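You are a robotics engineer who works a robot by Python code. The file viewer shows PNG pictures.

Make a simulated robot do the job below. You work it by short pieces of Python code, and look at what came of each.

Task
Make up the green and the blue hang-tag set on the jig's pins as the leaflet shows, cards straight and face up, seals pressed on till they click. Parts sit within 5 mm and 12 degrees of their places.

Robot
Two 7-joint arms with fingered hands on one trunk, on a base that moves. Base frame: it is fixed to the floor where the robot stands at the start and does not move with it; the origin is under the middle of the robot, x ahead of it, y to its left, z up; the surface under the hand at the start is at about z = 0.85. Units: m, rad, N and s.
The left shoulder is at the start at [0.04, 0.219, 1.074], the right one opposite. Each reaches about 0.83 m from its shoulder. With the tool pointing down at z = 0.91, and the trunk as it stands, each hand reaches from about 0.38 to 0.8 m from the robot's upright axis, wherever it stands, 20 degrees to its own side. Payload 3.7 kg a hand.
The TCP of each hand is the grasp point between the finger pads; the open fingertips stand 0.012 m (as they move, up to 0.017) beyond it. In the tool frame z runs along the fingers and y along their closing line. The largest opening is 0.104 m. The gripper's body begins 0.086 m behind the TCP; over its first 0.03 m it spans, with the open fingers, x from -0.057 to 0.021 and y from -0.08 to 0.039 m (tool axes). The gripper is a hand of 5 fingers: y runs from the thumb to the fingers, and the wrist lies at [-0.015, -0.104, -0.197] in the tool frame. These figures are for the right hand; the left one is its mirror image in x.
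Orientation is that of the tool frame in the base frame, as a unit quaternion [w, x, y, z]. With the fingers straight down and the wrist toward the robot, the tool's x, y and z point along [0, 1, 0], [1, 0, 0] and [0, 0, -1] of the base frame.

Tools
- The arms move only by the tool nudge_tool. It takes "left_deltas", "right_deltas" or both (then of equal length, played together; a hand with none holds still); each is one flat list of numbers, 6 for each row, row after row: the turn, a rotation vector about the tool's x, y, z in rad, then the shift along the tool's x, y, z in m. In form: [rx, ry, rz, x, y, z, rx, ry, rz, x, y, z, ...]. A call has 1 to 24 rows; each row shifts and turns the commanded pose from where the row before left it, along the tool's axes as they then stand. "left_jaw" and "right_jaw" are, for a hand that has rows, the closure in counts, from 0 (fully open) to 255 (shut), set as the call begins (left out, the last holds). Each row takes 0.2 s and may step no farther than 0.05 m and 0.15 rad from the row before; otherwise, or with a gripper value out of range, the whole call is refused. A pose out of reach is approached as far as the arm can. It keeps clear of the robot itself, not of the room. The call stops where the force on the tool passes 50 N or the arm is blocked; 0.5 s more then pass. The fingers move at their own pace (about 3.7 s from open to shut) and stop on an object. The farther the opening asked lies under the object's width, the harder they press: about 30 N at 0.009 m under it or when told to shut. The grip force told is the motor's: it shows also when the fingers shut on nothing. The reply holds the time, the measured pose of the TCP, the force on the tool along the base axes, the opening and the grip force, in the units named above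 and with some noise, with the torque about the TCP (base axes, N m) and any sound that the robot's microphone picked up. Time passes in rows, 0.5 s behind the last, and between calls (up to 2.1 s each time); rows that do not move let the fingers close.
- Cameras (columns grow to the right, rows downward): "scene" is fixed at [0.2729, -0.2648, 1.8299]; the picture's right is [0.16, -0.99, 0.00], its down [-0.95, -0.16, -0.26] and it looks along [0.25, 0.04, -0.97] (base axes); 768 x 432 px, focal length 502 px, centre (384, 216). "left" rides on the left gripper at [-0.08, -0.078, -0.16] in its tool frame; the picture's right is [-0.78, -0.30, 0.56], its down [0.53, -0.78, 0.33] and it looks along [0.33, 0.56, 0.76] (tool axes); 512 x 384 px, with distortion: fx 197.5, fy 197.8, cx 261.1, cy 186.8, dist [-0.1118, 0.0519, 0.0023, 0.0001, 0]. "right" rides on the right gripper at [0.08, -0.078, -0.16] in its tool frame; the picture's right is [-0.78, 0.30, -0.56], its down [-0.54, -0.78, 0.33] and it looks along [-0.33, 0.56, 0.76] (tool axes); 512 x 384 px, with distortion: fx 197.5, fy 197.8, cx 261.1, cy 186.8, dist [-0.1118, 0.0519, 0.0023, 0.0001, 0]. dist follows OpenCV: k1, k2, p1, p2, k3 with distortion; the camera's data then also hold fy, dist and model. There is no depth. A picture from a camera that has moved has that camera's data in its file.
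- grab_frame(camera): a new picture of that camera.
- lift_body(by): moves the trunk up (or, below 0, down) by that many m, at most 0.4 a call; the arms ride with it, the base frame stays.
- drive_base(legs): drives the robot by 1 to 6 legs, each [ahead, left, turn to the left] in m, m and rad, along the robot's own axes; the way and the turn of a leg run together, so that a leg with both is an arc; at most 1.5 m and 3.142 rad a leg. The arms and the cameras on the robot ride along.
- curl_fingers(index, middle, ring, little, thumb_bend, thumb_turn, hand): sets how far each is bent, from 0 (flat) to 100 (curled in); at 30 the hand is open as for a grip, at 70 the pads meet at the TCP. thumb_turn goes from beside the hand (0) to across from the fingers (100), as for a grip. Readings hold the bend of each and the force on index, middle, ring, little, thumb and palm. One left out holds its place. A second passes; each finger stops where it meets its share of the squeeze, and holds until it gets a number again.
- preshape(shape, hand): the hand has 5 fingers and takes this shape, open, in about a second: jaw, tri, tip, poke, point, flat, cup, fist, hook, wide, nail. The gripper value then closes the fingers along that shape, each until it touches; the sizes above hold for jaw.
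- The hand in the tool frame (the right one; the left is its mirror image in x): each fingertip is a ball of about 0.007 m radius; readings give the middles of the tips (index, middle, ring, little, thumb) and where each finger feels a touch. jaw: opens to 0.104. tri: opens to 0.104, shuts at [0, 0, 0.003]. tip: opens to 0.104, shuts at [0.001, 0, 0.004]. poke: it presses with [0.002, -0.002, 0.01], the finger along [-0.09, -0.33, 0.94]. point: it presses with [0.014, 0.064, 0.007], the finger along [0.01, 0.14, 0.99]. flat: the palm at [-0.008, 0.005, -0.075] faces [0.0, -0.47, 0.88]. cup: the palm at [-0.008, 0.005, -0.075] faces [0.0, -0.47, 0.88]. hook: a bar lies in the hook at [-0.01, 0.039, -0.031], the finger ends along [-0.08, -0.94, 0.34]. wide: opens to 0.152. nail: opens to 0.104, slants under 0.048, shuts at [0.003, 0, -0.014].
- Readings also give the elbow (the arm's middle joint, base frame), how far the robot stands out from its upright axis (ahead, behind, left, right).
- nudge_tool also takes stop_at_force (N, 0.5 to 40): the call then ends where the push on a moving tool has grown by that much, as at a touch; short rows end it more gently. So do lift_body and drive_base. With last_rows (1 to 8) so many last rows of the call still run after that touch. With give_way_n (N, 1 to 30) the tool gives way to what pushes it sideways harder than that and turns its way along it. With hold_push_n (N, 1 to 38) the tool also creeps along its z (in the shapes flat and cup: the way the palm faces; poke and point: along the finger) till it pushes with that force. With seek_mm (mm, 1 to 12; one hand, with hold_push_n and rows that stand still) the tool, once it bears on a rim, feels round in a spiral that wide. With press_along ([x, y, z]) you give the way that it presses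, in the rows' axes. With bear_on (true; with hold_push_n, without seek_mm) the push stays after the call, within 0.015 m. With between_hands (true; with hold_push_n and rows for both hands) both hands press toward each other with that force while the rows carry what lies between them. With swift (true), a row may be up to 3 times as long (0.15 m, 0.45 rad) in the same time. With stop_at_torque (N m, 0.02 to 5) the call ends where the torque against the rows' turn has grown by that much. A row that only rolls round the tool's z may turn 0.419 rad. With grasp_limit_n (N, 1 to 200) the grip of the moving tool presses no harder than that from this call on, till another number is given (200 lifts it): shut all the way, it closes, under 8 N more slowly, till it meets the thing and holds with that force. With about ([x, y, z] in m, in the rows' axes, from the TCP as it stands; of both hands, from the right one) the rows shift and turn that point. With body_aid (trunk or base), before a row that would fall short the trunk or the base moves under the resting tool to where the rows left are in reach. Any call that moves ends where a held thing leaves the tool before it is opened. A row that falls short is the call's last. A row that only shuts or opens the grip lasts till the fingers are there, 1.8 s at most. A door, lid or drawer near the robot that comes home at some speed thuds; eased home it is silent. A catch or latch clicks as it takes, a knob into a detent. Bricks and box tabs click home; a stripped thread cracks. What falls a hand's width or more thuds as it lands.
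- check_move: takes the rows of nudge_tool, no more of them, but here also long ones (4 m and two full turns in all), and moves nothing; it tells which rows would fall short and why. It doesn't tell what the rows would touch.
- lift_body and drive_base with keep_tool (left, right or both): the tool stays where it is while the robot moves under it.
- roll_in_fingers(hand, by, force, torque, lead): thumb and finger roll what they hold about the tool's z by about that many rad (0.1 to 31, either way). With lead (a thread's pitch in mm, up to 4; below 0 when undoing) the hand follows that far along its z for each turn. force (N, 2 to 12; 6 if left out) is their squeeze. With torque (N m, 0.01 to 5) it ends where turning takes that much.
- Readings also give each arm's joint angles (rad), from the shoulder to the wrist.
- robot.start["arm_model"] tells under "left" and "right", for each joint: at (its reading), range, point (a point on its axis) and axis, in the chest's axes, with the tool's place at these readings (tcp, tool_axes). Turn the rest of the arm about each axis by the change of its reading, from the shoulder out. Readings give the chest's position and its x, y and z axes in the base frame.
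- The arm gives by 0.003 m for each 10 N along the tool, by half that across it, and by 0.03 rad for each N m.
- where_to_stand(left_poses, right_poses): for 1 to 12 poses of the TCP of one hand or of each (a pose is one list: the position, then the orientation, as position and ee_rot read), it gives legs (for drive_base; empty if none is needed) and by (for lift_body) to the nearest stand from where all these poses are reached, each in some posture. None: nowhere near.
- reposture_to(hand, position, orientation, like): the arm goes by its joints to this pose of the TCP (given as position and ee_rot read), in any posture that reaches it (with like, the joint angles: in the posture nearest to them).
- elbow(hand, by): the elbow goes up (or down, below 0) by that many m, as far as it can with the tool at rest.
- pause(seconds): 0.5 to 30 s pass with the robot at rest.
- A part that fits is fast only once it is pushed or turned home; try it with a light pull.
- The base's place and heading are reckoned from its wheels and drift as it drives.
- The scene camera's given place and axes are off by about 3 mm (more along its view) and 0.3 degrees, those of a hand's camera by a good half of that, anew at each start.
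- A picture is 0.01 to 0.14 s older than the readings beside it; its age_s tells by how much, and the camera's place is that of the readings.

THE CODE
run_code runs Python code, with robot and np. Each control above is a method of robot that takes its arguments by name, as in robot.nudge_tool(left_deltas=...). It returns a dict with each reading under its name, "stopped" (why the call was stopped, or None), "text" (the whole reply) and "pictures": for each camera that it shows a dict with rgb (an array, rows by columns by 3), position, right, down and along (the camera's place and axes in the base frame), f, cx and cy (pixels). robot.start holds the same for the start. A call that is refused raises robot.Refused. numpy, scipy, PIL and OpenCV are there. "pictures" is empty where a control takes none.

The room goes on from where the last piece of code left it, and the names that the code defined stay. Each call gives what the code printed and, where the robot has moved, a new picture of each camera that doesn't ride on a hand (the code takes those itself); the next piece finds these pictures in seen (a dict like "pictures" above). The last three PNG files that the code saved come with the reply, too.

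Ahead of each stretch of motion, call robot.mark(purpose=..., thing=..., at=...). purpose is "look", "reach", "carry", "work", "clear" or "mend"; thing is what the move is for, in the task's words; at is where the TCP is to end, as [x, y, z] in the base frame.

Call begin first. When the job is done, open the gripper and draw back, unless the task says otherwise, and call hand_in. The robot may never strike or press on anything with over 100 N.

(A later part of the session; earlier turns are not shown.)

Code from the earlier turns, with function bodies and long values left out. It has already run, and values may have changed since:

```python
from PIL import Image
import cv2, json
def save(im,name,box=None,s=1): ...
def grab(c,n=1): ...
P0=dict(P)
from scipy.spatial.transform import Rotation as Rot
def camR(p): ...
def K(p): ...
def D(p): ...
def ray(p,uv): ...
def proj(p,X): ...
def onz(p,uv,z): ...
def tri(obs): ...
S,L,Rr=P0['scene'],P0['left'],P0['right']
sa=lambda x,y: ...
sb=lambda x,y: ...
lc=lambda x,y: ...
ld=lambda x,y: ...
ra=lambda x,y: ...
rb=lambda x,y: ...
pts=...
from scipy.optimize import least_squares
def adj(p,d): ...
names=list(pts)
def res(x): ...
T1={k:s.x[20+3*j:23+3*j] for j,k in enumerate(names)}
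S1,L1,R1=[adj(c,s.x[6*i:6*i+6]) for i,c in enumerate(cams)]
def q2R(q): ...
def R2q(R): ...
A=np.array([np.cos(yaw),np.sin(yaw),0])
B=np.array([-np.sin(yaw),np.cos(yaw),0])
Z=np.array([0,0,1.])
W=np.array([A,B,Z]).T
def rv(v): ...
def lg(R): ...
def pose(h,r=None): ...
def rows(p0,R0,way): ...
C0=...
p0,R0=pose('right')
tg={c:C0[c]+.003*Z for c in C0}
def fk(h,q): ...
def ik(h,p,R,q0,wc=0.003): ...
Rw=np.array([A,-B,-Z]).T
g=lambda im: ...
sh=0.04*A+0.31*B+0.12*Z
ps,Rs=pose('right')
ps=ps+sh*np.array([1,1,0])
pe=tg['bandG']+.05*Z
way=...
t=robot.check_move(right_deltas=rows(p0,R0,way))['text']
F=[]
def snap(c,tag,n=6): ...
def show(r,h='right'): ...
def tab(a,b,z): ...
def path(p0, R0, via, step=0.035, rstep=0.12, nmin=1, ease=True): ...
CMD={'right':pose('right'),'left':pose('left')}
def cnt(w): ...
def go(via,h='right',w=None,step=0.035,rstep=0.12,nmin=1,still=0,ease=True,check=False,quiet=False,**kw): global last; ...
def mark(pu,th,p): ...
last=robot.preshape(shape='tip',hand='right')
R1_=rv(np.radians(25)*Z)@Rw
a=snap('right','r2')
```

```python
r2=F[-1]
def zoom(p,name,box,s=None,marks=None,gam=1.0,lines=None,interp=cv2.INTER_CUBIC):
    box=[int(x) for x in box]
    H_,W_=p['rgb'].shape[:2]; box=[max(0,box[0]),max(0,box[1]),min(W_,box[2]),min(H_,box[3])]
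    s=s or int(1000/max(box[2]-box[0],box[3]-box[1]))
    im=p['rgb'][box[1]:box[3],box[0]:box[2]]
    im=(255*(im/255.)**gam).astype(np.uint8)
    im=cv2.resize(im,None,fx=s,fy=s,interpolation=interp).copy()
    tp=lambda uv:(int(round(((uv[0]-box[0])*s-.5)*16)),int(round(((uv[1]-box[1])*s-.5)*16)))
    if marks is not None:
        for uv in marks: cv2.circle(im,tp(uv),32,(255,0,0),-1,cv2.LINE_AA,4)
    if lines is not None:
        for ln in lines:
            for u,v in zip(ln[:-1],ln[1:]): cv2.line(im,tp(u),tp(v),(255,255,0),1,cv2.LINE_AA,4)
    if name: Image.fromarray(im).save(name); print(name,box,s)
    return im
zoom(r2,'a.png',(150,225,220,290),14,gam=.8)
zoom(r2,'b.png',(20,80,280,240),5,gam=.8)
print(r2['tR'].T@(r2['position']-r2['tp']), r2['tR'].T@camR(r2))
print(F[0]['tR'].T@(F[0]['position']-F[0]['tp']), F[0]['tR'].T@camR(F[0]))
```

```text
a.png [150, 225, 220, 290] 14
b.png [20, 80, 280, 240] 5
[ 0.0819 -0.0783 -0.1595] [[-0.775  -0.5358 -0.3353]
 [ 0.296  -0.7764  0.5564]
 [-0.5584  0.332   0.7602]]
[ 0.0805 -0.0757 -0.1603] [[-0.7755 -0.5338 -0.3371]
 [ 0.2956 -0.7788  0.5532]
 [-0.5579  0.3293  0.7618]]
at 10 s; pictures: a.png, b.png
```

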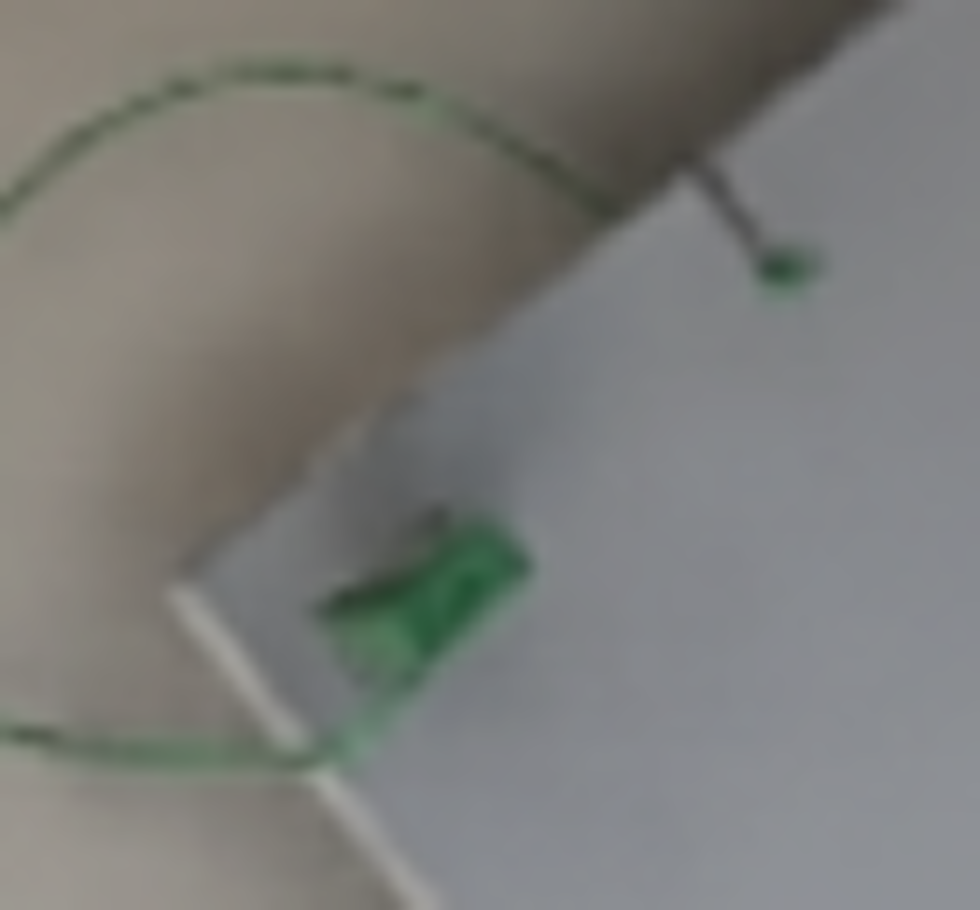

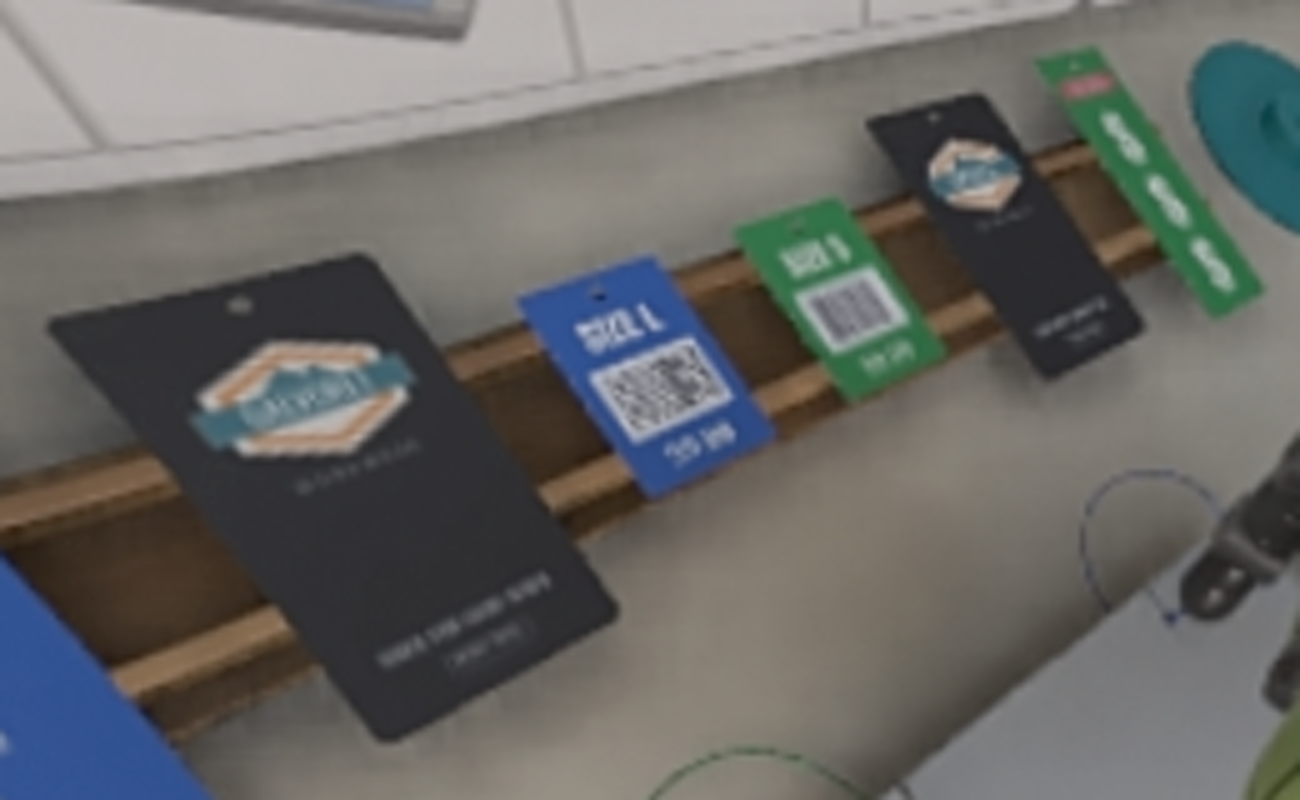

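```python
go([(tab(.61,-.125,.925),Rw)])
print(last['right_joint angles'])
r3=snap('right','r3'); save(r3['rgb'],'a.png',None,3)
print(r3['tR'].T@(r3['position']-r3['tp']), r3['tR'].T@camR(r3))
for n,k in (('b.png','pinG_base'),('c.png','pinB_base')):
    u=proj(r3,(T1[k]+T1['seal'+k[3]])/2)[0]; zoom(r3,n,(u[0]-35,u[1]-35,u[0]+35,u[1]+35),14,gam=.8)
```

```text
t 11.8 stop None | tab [ 0.6081 -0.1238  0.9252] rot [ 0.0023  0.0017 -0.0019] F [-0.7, -0.8, -0.8] M [0.03, 0.03, 0.0] w 0.0456 g 0.1 [0.0, 0.0, 0.1, 0.0, 0.1, 0.1]
   > right joints allow a turn about the tool's z of: [1.396, -3.316]
   err(meas-cmd) [-0.0019  0.0012  0.0002] [ 0.0023  0.0017 -0.0019]
[1.208, 1.295, -1.333, 1.517, 0.918, -1.775, 2.07]
[ 0.0817 -0.0778 -0.1606] [[-0.7754 -0.5348 -0.3358]
 [ 0.2945 -0.7767  0.5568]
 [-0.5586  0.3329  0.7597]]
Traceback (most recent call last):
  File "code13", line 7, in <module>
    u=proj(r3,(T1[k]+T1['seal'+k[3]])/2)[0]; zoom(r3,n,(u[0]-35,u[1]-35,u[0]+35,u[1]+35),14,gam=.8)
                                             ~~~~^^^^^^^^^^^^^^^^^^^^^^^^^^^^^^^^^^^^^^^^^^^^^^^^^^
  File "code12", line 9, in zoom
    im=cv2.resize(im,None,fx=s,fy=s,interpolation=interp).copy()
       ~~~~~~~~~~^^^^^^^^^^^^^^^^^^^^^^^^^^^^^^^^^^^^^^^^
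cv2.error: OpenCV(4.12.0) /io/opencv/modules/imgproc/src/resize.cpp:4208: error: (-215:Assertion failed) !ssize.empty() in function 'resize'
at 12 s; pictures: scene, a.png
```

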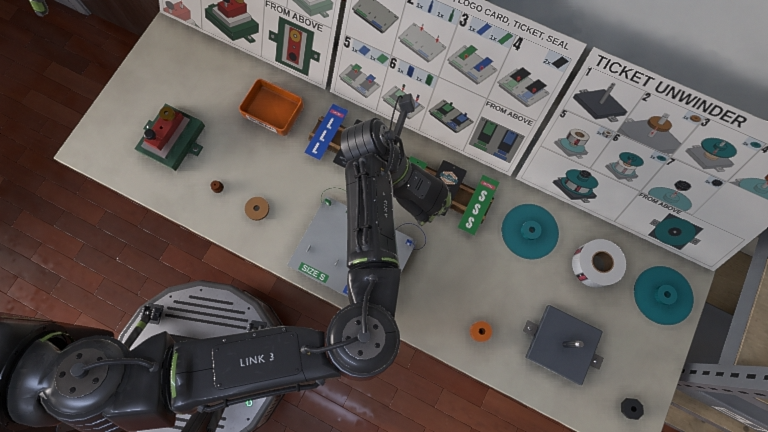

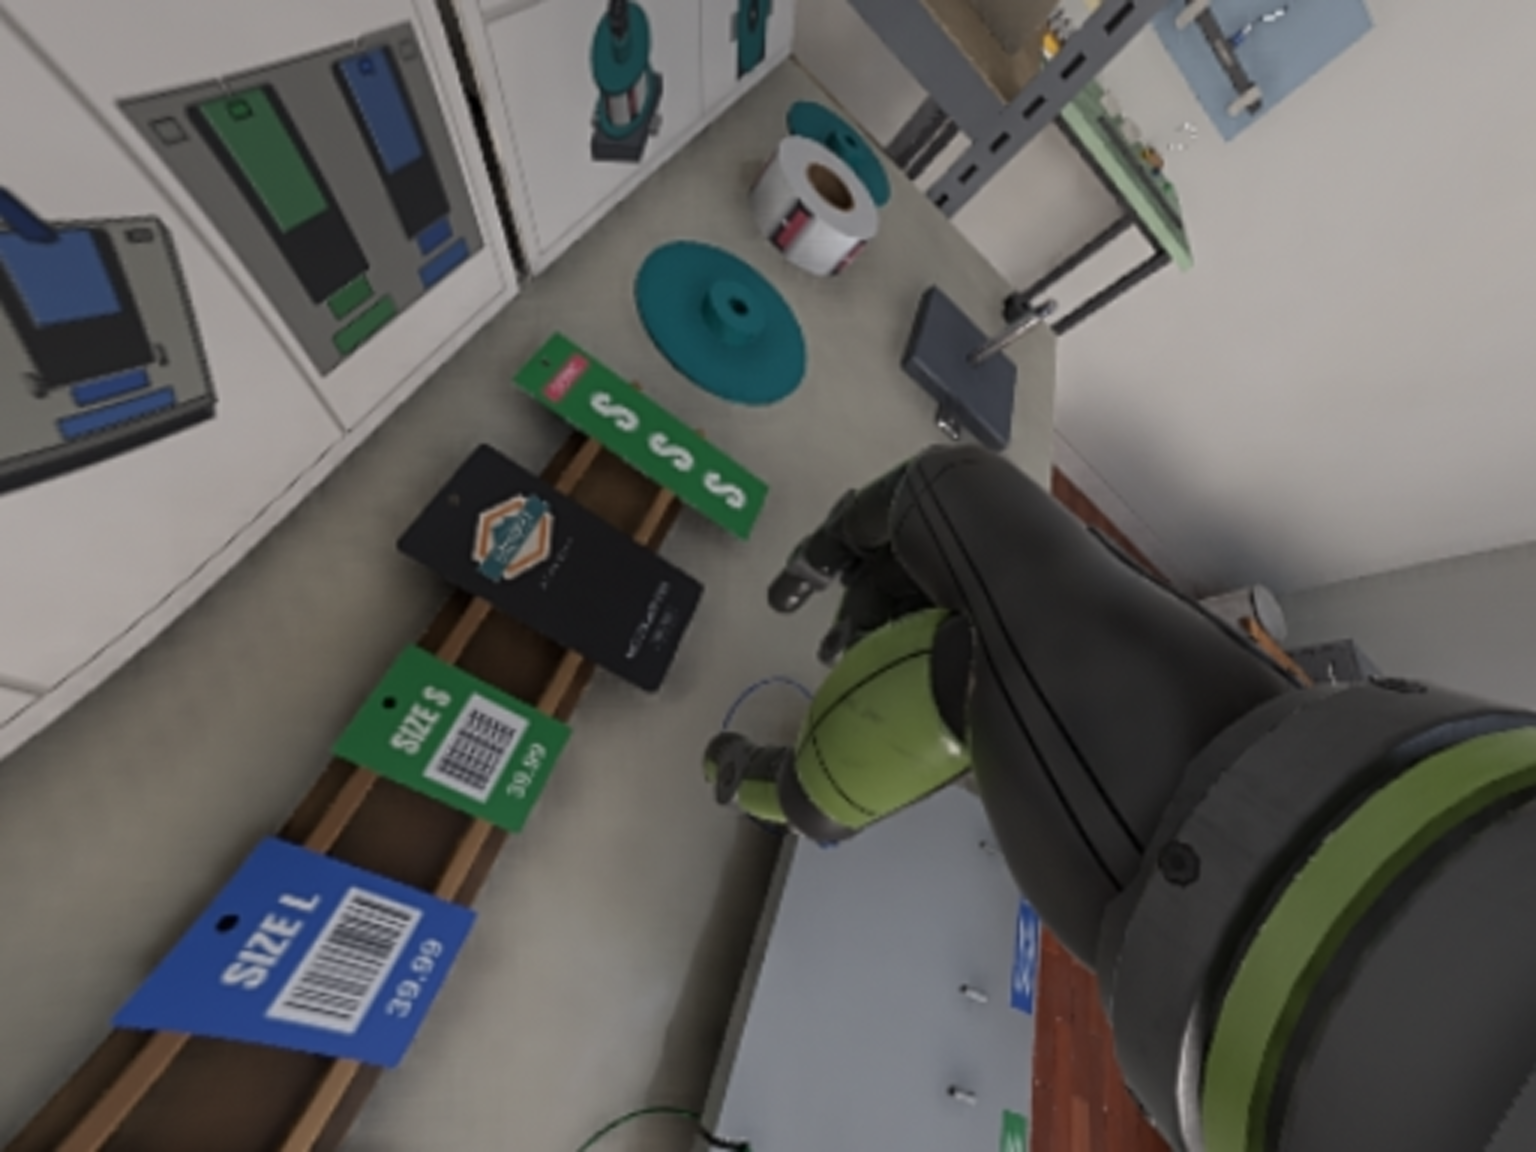

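```python
from scipy.ndimage import map_coordinates, gaussian_filter1d
r1=F[0]
HM=np.zeros((384,512),np.uint8)
cv2.fillPoly(HM,[(np.array([(755,590),(830,490),(920,432),(1000,435),(1290,660),(1536,680),(1536,1152),(1130,1152),(1080,980),(1000,900),(955,800),(830,855),(700,810),(690,740),(730,718),(790,725),(810,650),(825,600),(780,625)])/3).astype(np.int32)],1)
def rect(a,b,th,Lc,Wc,z):
    c=tab(a,b,z); u=rv(th*Z)@A; v=rv(th*Z)@B
    return [c+u*Lc/2+v*Wc/2,c+u*Lc/2-v*Wc/2,c-u*Lc/2-v*Wc/2,c-u*Lc/2+v*Wc/2]  # FL FR NR NL
def find_edges(p,cam,X0,X1,rng=3.0,mask=HM,minc=9,trim=0.004):
    Lg=np.linalg.norm(X1-X0); e=proj(cam,[X0,X1]); n=int(np.clip(np.linalg.norm(e[1]-e[0])/1.5,3,60))
    ts=np.linspace(trim/Lg,1-trim/Lg,n); Xs=X0+ts[:,None]*(X1-X0)
    if ((Xs-cam['position'])@cam['along']).min()<0.03: return []
    uv=proj(cam,Xs); tn=proj(cam,Xs+(X1-X0)*1e-3)-uv; tn/=np.linalg.norm(tn,axis=1)[:,None]; nn=np.c_[-tn[:,1],tn[:,0]]
    im=p['rgb'].astype(float); H_,W_=im.shape[:2]; out=[]
    ss=np.arange(-rng-1.5,rng+1.51,.25)
    for t,u,m in zip(ts,uv,nn):
        if not(5<u[0]<W_-5 and 5<u[1]<H_-5): continue
        if mask is not None and W_==512 and mask[int(u[1]),int(u[0])]: continue
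        q=u+ss[:,None]*m
        pr=np.stack([map_coordinates(im[...,c],[q[:,1]-.5,q[:,0]-.5],order=1,mode='nearest') for c in range(3)],1)
        g=np.linalg.norm(gaussian_filter1d(pr,2.0,axis=0,order=1),axis=1)*4
        i=6+np.argmax(g[6:-6])
        if g[i]<minc or i==6 or i==len(g)-7: continue
        wv=np.clip(g[i-5:i+6]-.5*g[i],0,None); s0=(wv*ss[i-5:i+6]).sum()/wv.sum()
        out.append((t,*(u+s0*m),*m))
    return np.array(out)
CN=['bandB','logo1','tickB','tickG','logo2','bandG']; TY=dict(zip(CN,[0,1,2,2,1,0]))
# rough start from picked corners
pk={'tickB':[(r2,[(372,419),(453,393),(526,500),(451,539)]),(r3,[(113,1024),(264,836),(478,911),(399,1068)])],
    'tickG':[(r2,[(500,377),(562,358),(628,453),(570,482)]),(r3,[(331,750),(412,645),(573,728),(518,833)])],
    'bandG':[(r2,[(681,277),(717,267),(819,415),(788,431)]),(r3,[(513,380),(556,332),(770,487),(747,539)])]}
for c in pk:
    for j,e in enumerate(['FL','FR','NR','NL']):
        X,er=tri([(p,np.array(u[j])/3) for p,u in pk[c]]); print(c,e,W.T@X,W.T@(X-T1[c+'_'+e]),er)
for c in CN: print(c,W.T@C0[c])
for k in names[:14]: print(k,W.T@T1[k])
```

```text
tickB FL [0.7073 0.0068 0.865 ] [ 0.001  -0.0042 -0.0049] [[-0.2, -0.1], [0.9, -0.4]]
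tickB FR [ 0.7085 -0.0308  0.8627] [ 0.0027 -0.0047 -0.0073] [[-0.4, -0.2], [0.9, -0.3]]
tickB NR [ 0.6467 -0.0307  0.8628] [ 0.0025 -0.0044 -0.007 ] [[0.3, 0.1], [-0.5, 0.2]]
tickB NL [0.6458 0.0077 0.8633] [ 0.002  -0.0031 -0.0065] [[0.2, 0.1], [-0.4, 0.2]]
tickG FL [ 0.7083 -0.0556  0.8632] [ 0.0026 -0.0052 -0.0067] [[-0.1, -0.1], [0.3, -0.1]]
tickG FR [ 0.7076 -0.093   0.8627] [ 0.0022 -0.0054 -0.0072] [[0.3, 0.1], [-0.5, 0.1]]
tickG NR [ 0.6461 -0.0934  0.8617] [ 0.0016 -0.0057 -0.0081] [[0.4, 0.1], [-0.5, 0.2]]
tickG NL [ 0.646  -0.0553  0.8612] [ 0.0021 -0.0049 -0.0086] [[0.0, 0.0], [-0.0, 0.0]]
bandG FL [ 0.7386 -0.2073  0.8616] [ 0.0037 -0.0089 -0.0083] [[0.1, 0.0], [-0.1, 0.0]]
bandG FR [ 0.7386 -0.2413  0.8639] [ 0.0034 -0.0073 -0.006 ] [[0.2, 0.0], [-0.2, 0.1]]
bandG NR [ 0.6138 -0.2423  0.8621] [ 0.0011 -0.0086 -0.0078] [[0.5, -0.1], [-0.5, 0.3]]
bandG NL [ 0.6143 -0.2062  0.8626] [ 0.0016 -0.0076 -0.0073] [[0.6, -0.1], [-0.8, 0.4]]
bandB [0.6754 0.1282 0.8699]
logo1 [0.6753 0.0591 0.8699]
tickB [ 0.675  -0.0077  0.8699]
tickG [ 0.6748 -0.069   0.8699]
logo2 [ 0.6749 -0.1392  0.8699]
bandG [ 0.6739 -0.2162  0.8699]
jigNL [0.396  0.0592 0.8836]
jigNR [ 0.3947 -0.1386  0.8837]
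jigFL [0.5501 0.0592 0.8836]
jigFR [ 0.5483 -0.1398  0.8837]
labS_FL [0.4139 0.0377 0.8837]
labS_NL [0.3981 0.0373 0.8838]
pinG_base [0.5379 0.0078 0.8847]
pinG_top [0.5489 0.0078 0.8836]
pinB_base [ 0.5365 -0.088   0.8872]
pinB_top [ 0.5489 -0.087   0.8837]
sealG [0.5378 0.0471 0.8951]
sealB [ 0.537  -0.1269  0.8961]
peg1b [0.4352 0.0379 0.8856]
peg1t [0.4493 0.0381 0.8849]
at 12 s; pictures: none, as the robot has not moved
```

```python
PAR={};SIG={};PRI={}
def addp(k,v,s=None,pri=None):
    PAR[k]=np.array(v,float).reshape(-1); SIG[k]=None if s is None else np.broadcast_to(np.array(s,float),PAR[k].shape).copy(); PRI[k]=PAR[k].copy() if pri is None else np.array(pri,float)
for c in CN:
    x=W.T@C0[c]; addp(c,[x[0]+.002,x[1]-.005,0],[.02,.02,.2])
addp('dim0',[.124,.036],.01);addp('dim1',[.106,.052],.01);addp('dim2',[.062,.038],.01)
addp('zc',[.864],.02);addp('zj',[.878],.02);addp('tc',[.001],.0007);addp('eb',[0.],.3)
addp('jig',[.474,-.045,0,.154,.199],[.02,.02,.1,.01,.01])
addp('lab',[-.0665,.0475,.016,.061],.005)
addp('m_right',np.zeros(6),[.0017]*3+[.003]*3);addp('m_left',np.zeros(6),[.0017]*3+[.003]*3);addp('m_scene',np.zeros(6),[.003,.003,.006]+[.005]*3)
addp('i_right',np.zeros(3),[.003,.5,.5]);addp('i_left',np.zeros(3),[.003,.5,.5]);addp('i_scene',np.zeros(3),[.003,.3,.3])
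addp('odo',[.001,-.005,0],[.01,.01,.01])
for p,c,t in ((S,'scene','S'),(L,'left','L'),(Rr,'right','R')): p['cam']=c;p['tag']=t;p['pre']=True
FSIG=[.0005]*3+[.001]*3
def cam(p,Q=None):
    Q=Q or PAR
    d=Q['m_'+p['cam']]+Q.get('f_'+p['tag'],np.zeros(6))
    q=adj({k:p[k] for k in ('position','right','down','along','f','fy','cx','cy','dist') if k in p},d)
    i=Q['i_'+p['cam']]; q['fy']=q.get('fy',q['f'])*(1+i[0]); q['f']=q['f']*(1+i[0]); q['cx']+=i[1]; q['cy']+=i[2]
    if p.get('pre') or p['cam']=='scene':
        o=Q['odo']; Ro=rv(o[2]*Z); c0=np.array([.55,-.2,0])
        q['position']=Ro@(q['position']-c0)+c0+np.array([o[0],o[1],0])
        for k in ('right','down','along'): q[k]=Ro@q[k]
    return q
def jigpt(Q,da,db,dz=0):
    j=Q['jig']; return tab(j[0],j[1],Q['zj'][0]+dz)+rv(j[2]*Z)@(da*A+db*B)
def shapes(Q):
    o={c:rect(*Q[c],*Q['dim%d'%TY[c]],Q['zc'][0]) for c in CN}
    j=Q['jig']; o['jig']=rect(*j,Q['zj'][0]); l=Q['lab']
    for n,s_ in (('labS',1),('labL',-1)):
        c=W.T@jigpt(Q,l[0],s_*l[1]); o[n]=rect(c[0],c[1],j[2],l[2],l[3],c[2])
    return o
def edge3(Q,sh,name,i,cp):
    X0,X1=sh[name][i],sh[name][(i+1)%4]; out=(X0+X1)/2-np.mean(sh[name],0)
    facing=(cp-X0)@out>0
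    if facing and name in CN: return X0-Z*Q['tc'][0],X1-Z*Q['tc'][0],facing
    return X0,X1,facing
EO={}; PO=[]  # edge obs per frame tag, point obs
def detect(p,names,rng=2.0,mask=HM):
    if 'f_'+p['tag'] not in PAR: addp('f_'+p['tag'],np.zeros(6),FSIG if p['cam']!='scene' else 1e-5)
    c=cam(p); sh=shapes(PAR); o=[]
    for n in names:
        for i in range(4):
            X0,X1,fc=edge3(PAR,sh,n,i,c['position'])
            if n=='jig' and fc: continue
            e=find_edges(p,c,X0,X1,rng,mask,minc=5 if n=='jig' else 9)
            if len(e)>2: o.append((n,i,e))
    EO[p['tag']]=(p,o)
def eres(Q,tag,sh=None):
    p,o=EO[tag]; c=cam(p,Q); sh=sh or shapes(Q)
    if not o: return np.zeros(0)
    X=[];E=[]
    for n,i,e in o:
        X0,X1,_=edge3(Q,sh,n,i,c['position']); X.append(X0+e[:,:1]*(X1-X0));E.append(e)
    E=np.concatenate(E)
    return ((proj(c,np.concatenate(X))-E[:,1:3])*E[:,3:5]).sum(1)+Q['eb'][0]
def solve(keys=None,tags=None,verbose=True):
    keys=keys or list(PAR); tags=tags or list(EO)
    idx=np.cumsum([0]+[len(PAR[k]) for k in keys])
    def un(x):
        Q=dict(PAR); Q.update({k:x[idx[i]:idx[i+1]] for i,k in enumerate(keys)}); return Q
    rob=lambda r,s:np.sign(r)*np.sqrt(np.log1p((r/s)**2))*s
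    def f(x):
        Q=un(x); sh=shapes(Q)
        out=[(Q[k]-PRI[k])/SIG[k] for k in keys if SIG[k] is not None]
        for t in tags: out.append(rob(eres(Q,t,sh),.4)/.6)
        for p,fn,uv,sg in PO:
            if p['tag'] in tags: out.append((proj(cam(p,Q),fn(Q))[0]-uv)/sg)
        return np.concatenate(out)
    x0=np.concatenate([PAR[k] for k in keys]); xs=np.concatenate([np.minimum(SIG[k],.5) for k in keys])
    s=least_squares(f,x0,x_scale=xs,max_nfev=15)
    PAR.update(un(s.x)); sd=np.sqrt(np.diag(np.linalg.inv(s.jac.T@s.jac)))
    global SD; SD={k:sd[idx[i]:idx[i+1]] for i,k in enumerate(keys)}
    if verbose: print({t:(len(eres(PAR,t)),round(float(np.median(np.abs(eres(PAR,t)))),2)) for t in tags})
def overlay(p,name,box=(0,0,512,384),s=3,names=None,extra=None,**kw):
    c=cam(p); sh=shapes(PAR); ls=[]
    for n in (names if names is not None else sh):
        for i in range(4):
            X=sh[n][i]+np.linspace(0,1,12)[:,None]*(sh[n][(i+1)%4]-sh[n][i])
            cc=(X-c['position'])@camR(c); ok=cc[:,2]>0.45*np.linalg.norm(cc,axis=1)
            if ok.sum()>1: ls.append(proj(c,X[ok]))
    return zoom(p,name,box,s,lines=ls+(extra or []),**kw)
# point observations for the start
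ci={'FL':0,'FR':1,'NR':2,'NL':3}
for k,o in pts.items():
    n=k[:-3] if '_' in k else k[:3]
    if k[-2:] in ci:
        for p,uv in o: PO.append((p,(lambda Q,n=n,i=ci[k[-2:]]:shapes(Q)[n][i]),uv,.5))
for c in pk:
    for p,u in pk[c]:
        for j in range(4): PO.append((p,(lambda Q,n=c,i=j:shapes(Q)[n][i]),np.array(u[j])/3,.5))
import functools,time
_sh=shapes;_c=[None,None]
def shapes(Q):
    if _c[0] is Q and Q is not PAR: return _c[1]
    _c[0]=Q;_c[1]=_sh(Q);return _c[1]
for p in (S,L,Rr,r1,r2,r3): detect(p,[])
t0=time.time();solve(verbose=False);print(time.time()-t0,PAR['zc'],PAR['zj'])
PO=[]
ALL=CN+['jig','labS','labL']
for rng in (2.5,1.5):
    for p in (S,L,Rr): detect(p,ALL,rng,None)
    detect(r1,['bandB','logo1','tickB','labS','labL'],rng,None)
    for p in (r2,r3): detect(p,ALL,rng)
    solve()
print(time.time()-t0)
for k in PAR: print(k,PAR[k],SD[k])
overlay(r2,'a.png');overlay(r3,'b.png');
```

```text
3.9289629459381104 [0.8655] [0.8799]
{'S': (676, 0.17), 'L': (438, 0.1), 'R': (468, 0.16), 'r1': (240, 0.16), 'r2': (687, 0.1), 'r3': (699, 0.1)}
{'S': (612, 0.13), 'L': (481, 0.1), 'R': (475, 0.13), 'r1': (229, 0.12), 'r2': (717, 0.1), 'r3': (689, 0.1)}
14.505151987075806
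bandB [ 0.6763  0.1255 -0.0029] [0.0009 0.0008 0.0027]
logo1 [ 0.676   0.0554 -0.0028] [0.0008 0.0007 0.0026]
tickB [ 0.6757 -0.0117 -0.0024] [0.0007 0.0007 0.0029]
tickG [ 0.6755 -0.0738 -0.0013] [0.0007 0.0007 0.0036]
logo2 [ 0.6754 -0.145  -0.0037] [0.0007 0.0007 0.0028]
bandG [ 0.6745 -0.2221 -0.0029] [0.0008 0.0008 0.0033]
dim0 [0.1241 0.0374] [0.0004 0.0002]
dim1 [0.108 0.054] [0.0003 0.0002]
dim2 [0.0622 0.0383] [0.0002 0.0001]
zc [0.865] [0.0016]
zj [0.88] [0.0016]
tc [0.0005] [0.0002]
eb [0.018] [0.0398]
jig [ 0.4711 -0.0442 -0.0031  0.1566  0.2007] [0.0006 0.0006 0.0025 0.0005 0.0008]
lab [-0.0669  0.0482  0.016   0.0599] [0.0002 0.0002 0.0002 0.0003]
m_right [ 0.0014  0.0005  0.0004  0.0001 -0.0007 -0.0006] [0.001  0.0009 0.0011 0.0017 0.0017 0.0017]
m_left [-0.0012  0.0001  0.0013  0.0004 -0.0012  0.0013] [0.0013 0.0012 0.0013 0.0021 0.0021 0.0019]
m_scene [ 0.0008  0.001  -0.0009  0.0002  0.0034 -0.0022] [0.0021 0.0021 0.0032 0.0022 0.0022 0.002 ]
i_right [ 0.0004 -0.0044 -0.1202] [0.0017 0.294  0.2954]
i_left [0.0012 0.0094 0.0114] [0.0021 0.3402 0.317 ]
i_scene [-0.0003 -0.0113 -0.0017] [0.0027 0.2978 0.2978]
odo [-0.0036 -0.0043 -0.0021] [0.001  0.0011 0.0015]
f_S [ 0.  0. -0.  0.  0. -0.] [0. 0. 0. 0. 0. 0.]
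f_L [-0.0001  0.      0.0001  0.     -0.0001  0.0001] [0.0005 0.0005 0.0005 0.001  0.001  0.001 ]
f_R [ 0.0001  0.0001 -0.0001 -0.      0.0001 -0.    ] [0.0005 0.0005 0.0005 0.0009 0.0009 0.0009]
f_r1 [-0.0001  0.0001  0.0002 -0.0001 -0.0002 -0.0001] [0.0005 0.0005 0.0005 0.0009 0.0009 0.0009]
f_r2 [ 0.0002 -0.0004 -0.0003  0.0005  0.0002 -0.    ] [0.0004 0.0004 0.0003 0.0008 0.0008 0.0007]
f_r3 [-0.      0.0003  0.0003 -0.0003 -0.0002  0.0001] [0.0004 0.0004 0.0004 0.0009 0.0009 0.0008]
a.png [0, 0, 512, 384] 3
b.png [0, 0, 512, 384] 3
at 12 s; pictures: a.png, b.png
```

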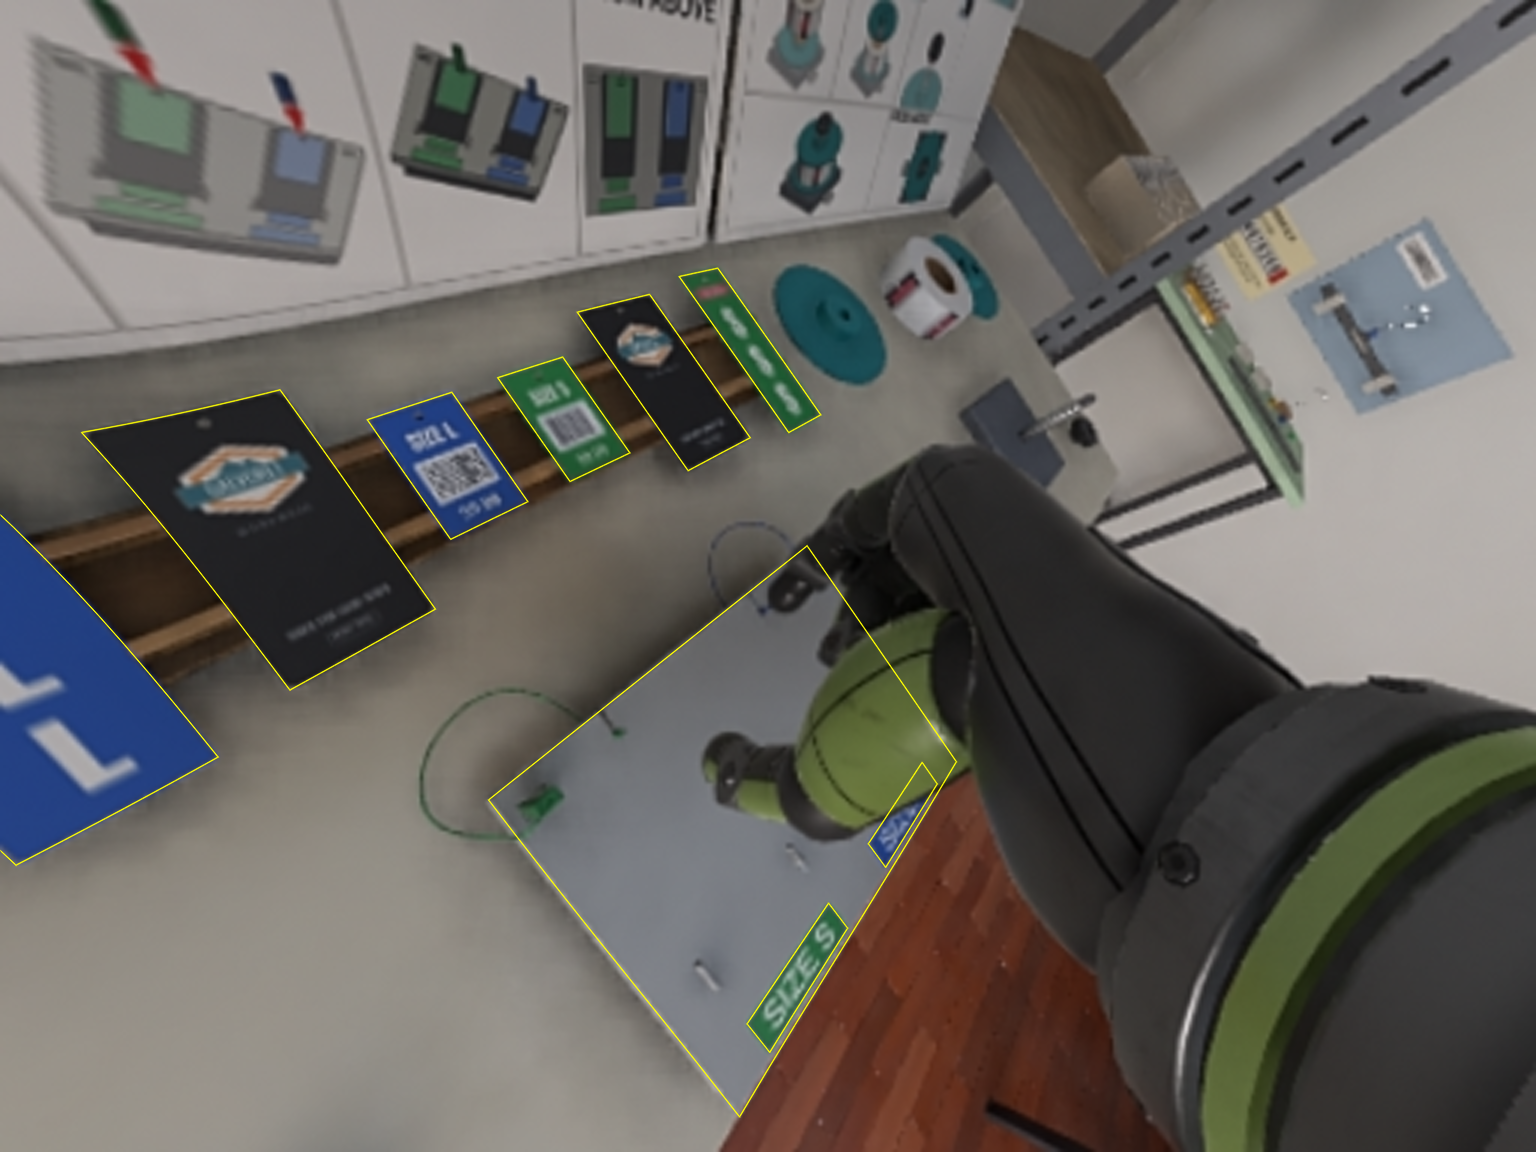

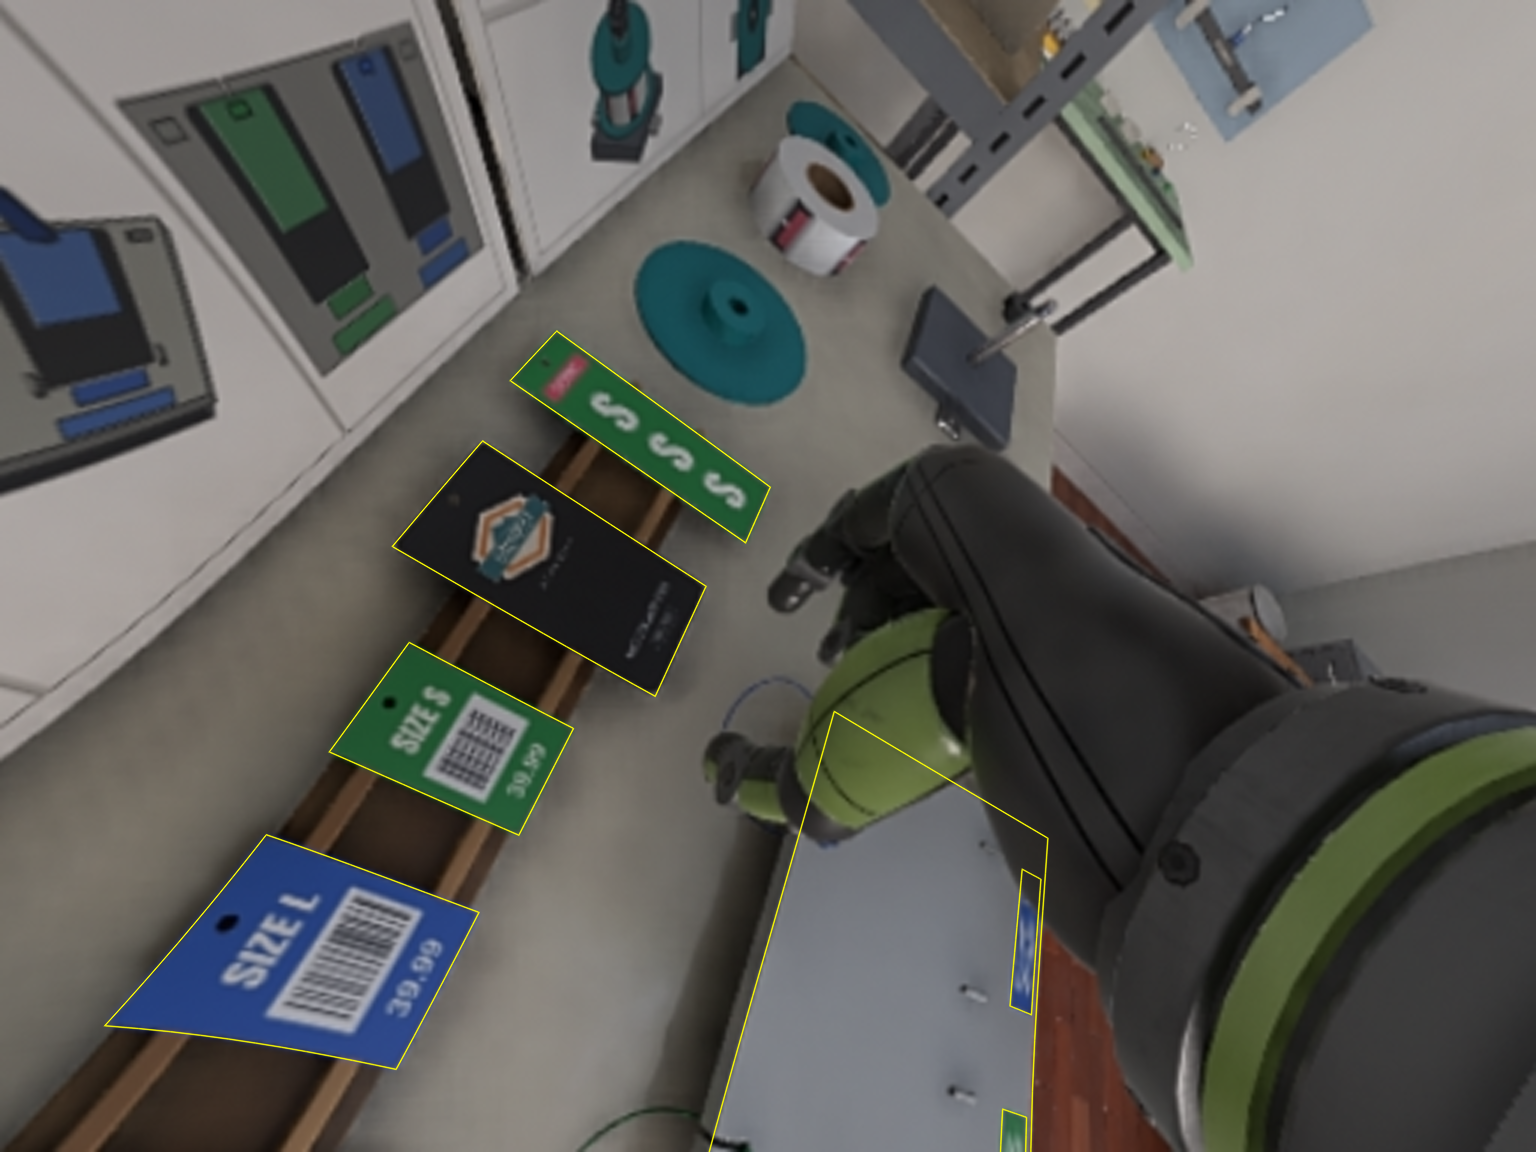

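```python
MP=np.array([.08,-.078,-.16])
MR=Rot.from_matrix([p['tR'].T@camR(p) for p in (r2,r3)]).mean().as_matrix()
def tool(p):
    R=camR(p)@MR.T; return np.array(p['position'])-R@MP,R
def tips(p):
    t,R=tool(p); ft=np.array(p['last']['right_fingertips']); return t+R@ft[0],t+R@ft[4]
def ball(c,X,r=.007):
    d=X-c['position'];d/=np.linalg.norm(d);u=np.cross(d,Z);u/=np.linalg.norm(u);v=np.cross(d,u)
    an=np.linspace(0,2*np.pi,30)[:,None]; return proj(c,X+r*(np.cos(an)*u+np.sin(an)*v))
def look(tag,names,rng=2.0):
    p=snap('right',tag); 
    for r_ in (rng,1.5):
        detect(p,names,r_); solve(['f_'+tag],[tag],verbose=False)
    t,R=tool(p); e=eres(PAR,tag)
    print(tag,'n',len(e),'med',np.round(np.median(np.abs(e)),2),'f',PAR['f_'+tag],'\n  tool',W.T@t,'rot',lg(Rw.T@R),'tool-cmd',W.T@(t-CMD['right'][0]),'tool-read',W.T@(t-p['tp']),'\n  tips',[W.T@x for x in tips(p)])
    return p
c=PAR['bandG']
mark('reach','green band',tab(c[0],c[1],.868))
go([(tab(c[0]-.008,c[1]+.012,.905),Rw),(tab(c[0],c[1],.886),Rw)],w=0.046)
r4=look('r4',ALL)
overlay(r4,'a.png');zoom(r4,'b.png',(170,150,330,310),7,lines=[ball(cam(r4),x) for x in tips(r4)],gam=.7)
print(last['right_fingertips'])
```

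```text
t 13.3 stop None | tab [ 0.6718 -0.2226  0.8856] rot [-0.0026 -0.0036  0.0001] F [-0.1, 0.2, -0.9] M [-0.01, -0.03, 0.01] w 0.0456 g 0.0 [0.1, 0.0, 0.0, 0.1, 0.1, 0.0]
   > right joints allow a turn about the tool's z of: [0.349, -1.396]
   err(meas-cmd) [-0.0027 -0.0005 -0.0004] [-0.0026 -0.0036  0.0001]
r4 n 319 med 0.12 f [-0.0013 -0.0006  0.0006  0.0012 -0.0012 -0.    ] 
  tool [ 0.6724 -0.2217  0.8865] rot [ 0.0004 -0.0003 -0.0007] tool-cmd [-0.0022  0.0004  0.0005] tool-read [0.0005 0.0009 0.0009] 
  tips [array([ 0.6726, -0.2521,  0.8826]), array([ 0.6733, -0.1905,  0.8841])]
a.png [0, 0, 512, 384] 3
b.png [170, 150, 330, 310] 7
[[0.0002, 0.0304, 0.0039], [-0.0089, -0.0044, -0.0469], [-0.0243, -0.0069, -0.0557], [-0.0357, -0.0076, -0.0625], [0.0009, -0.0312, 0.0024]]
at 13 s; pictures: scene, a.png, b.png
```

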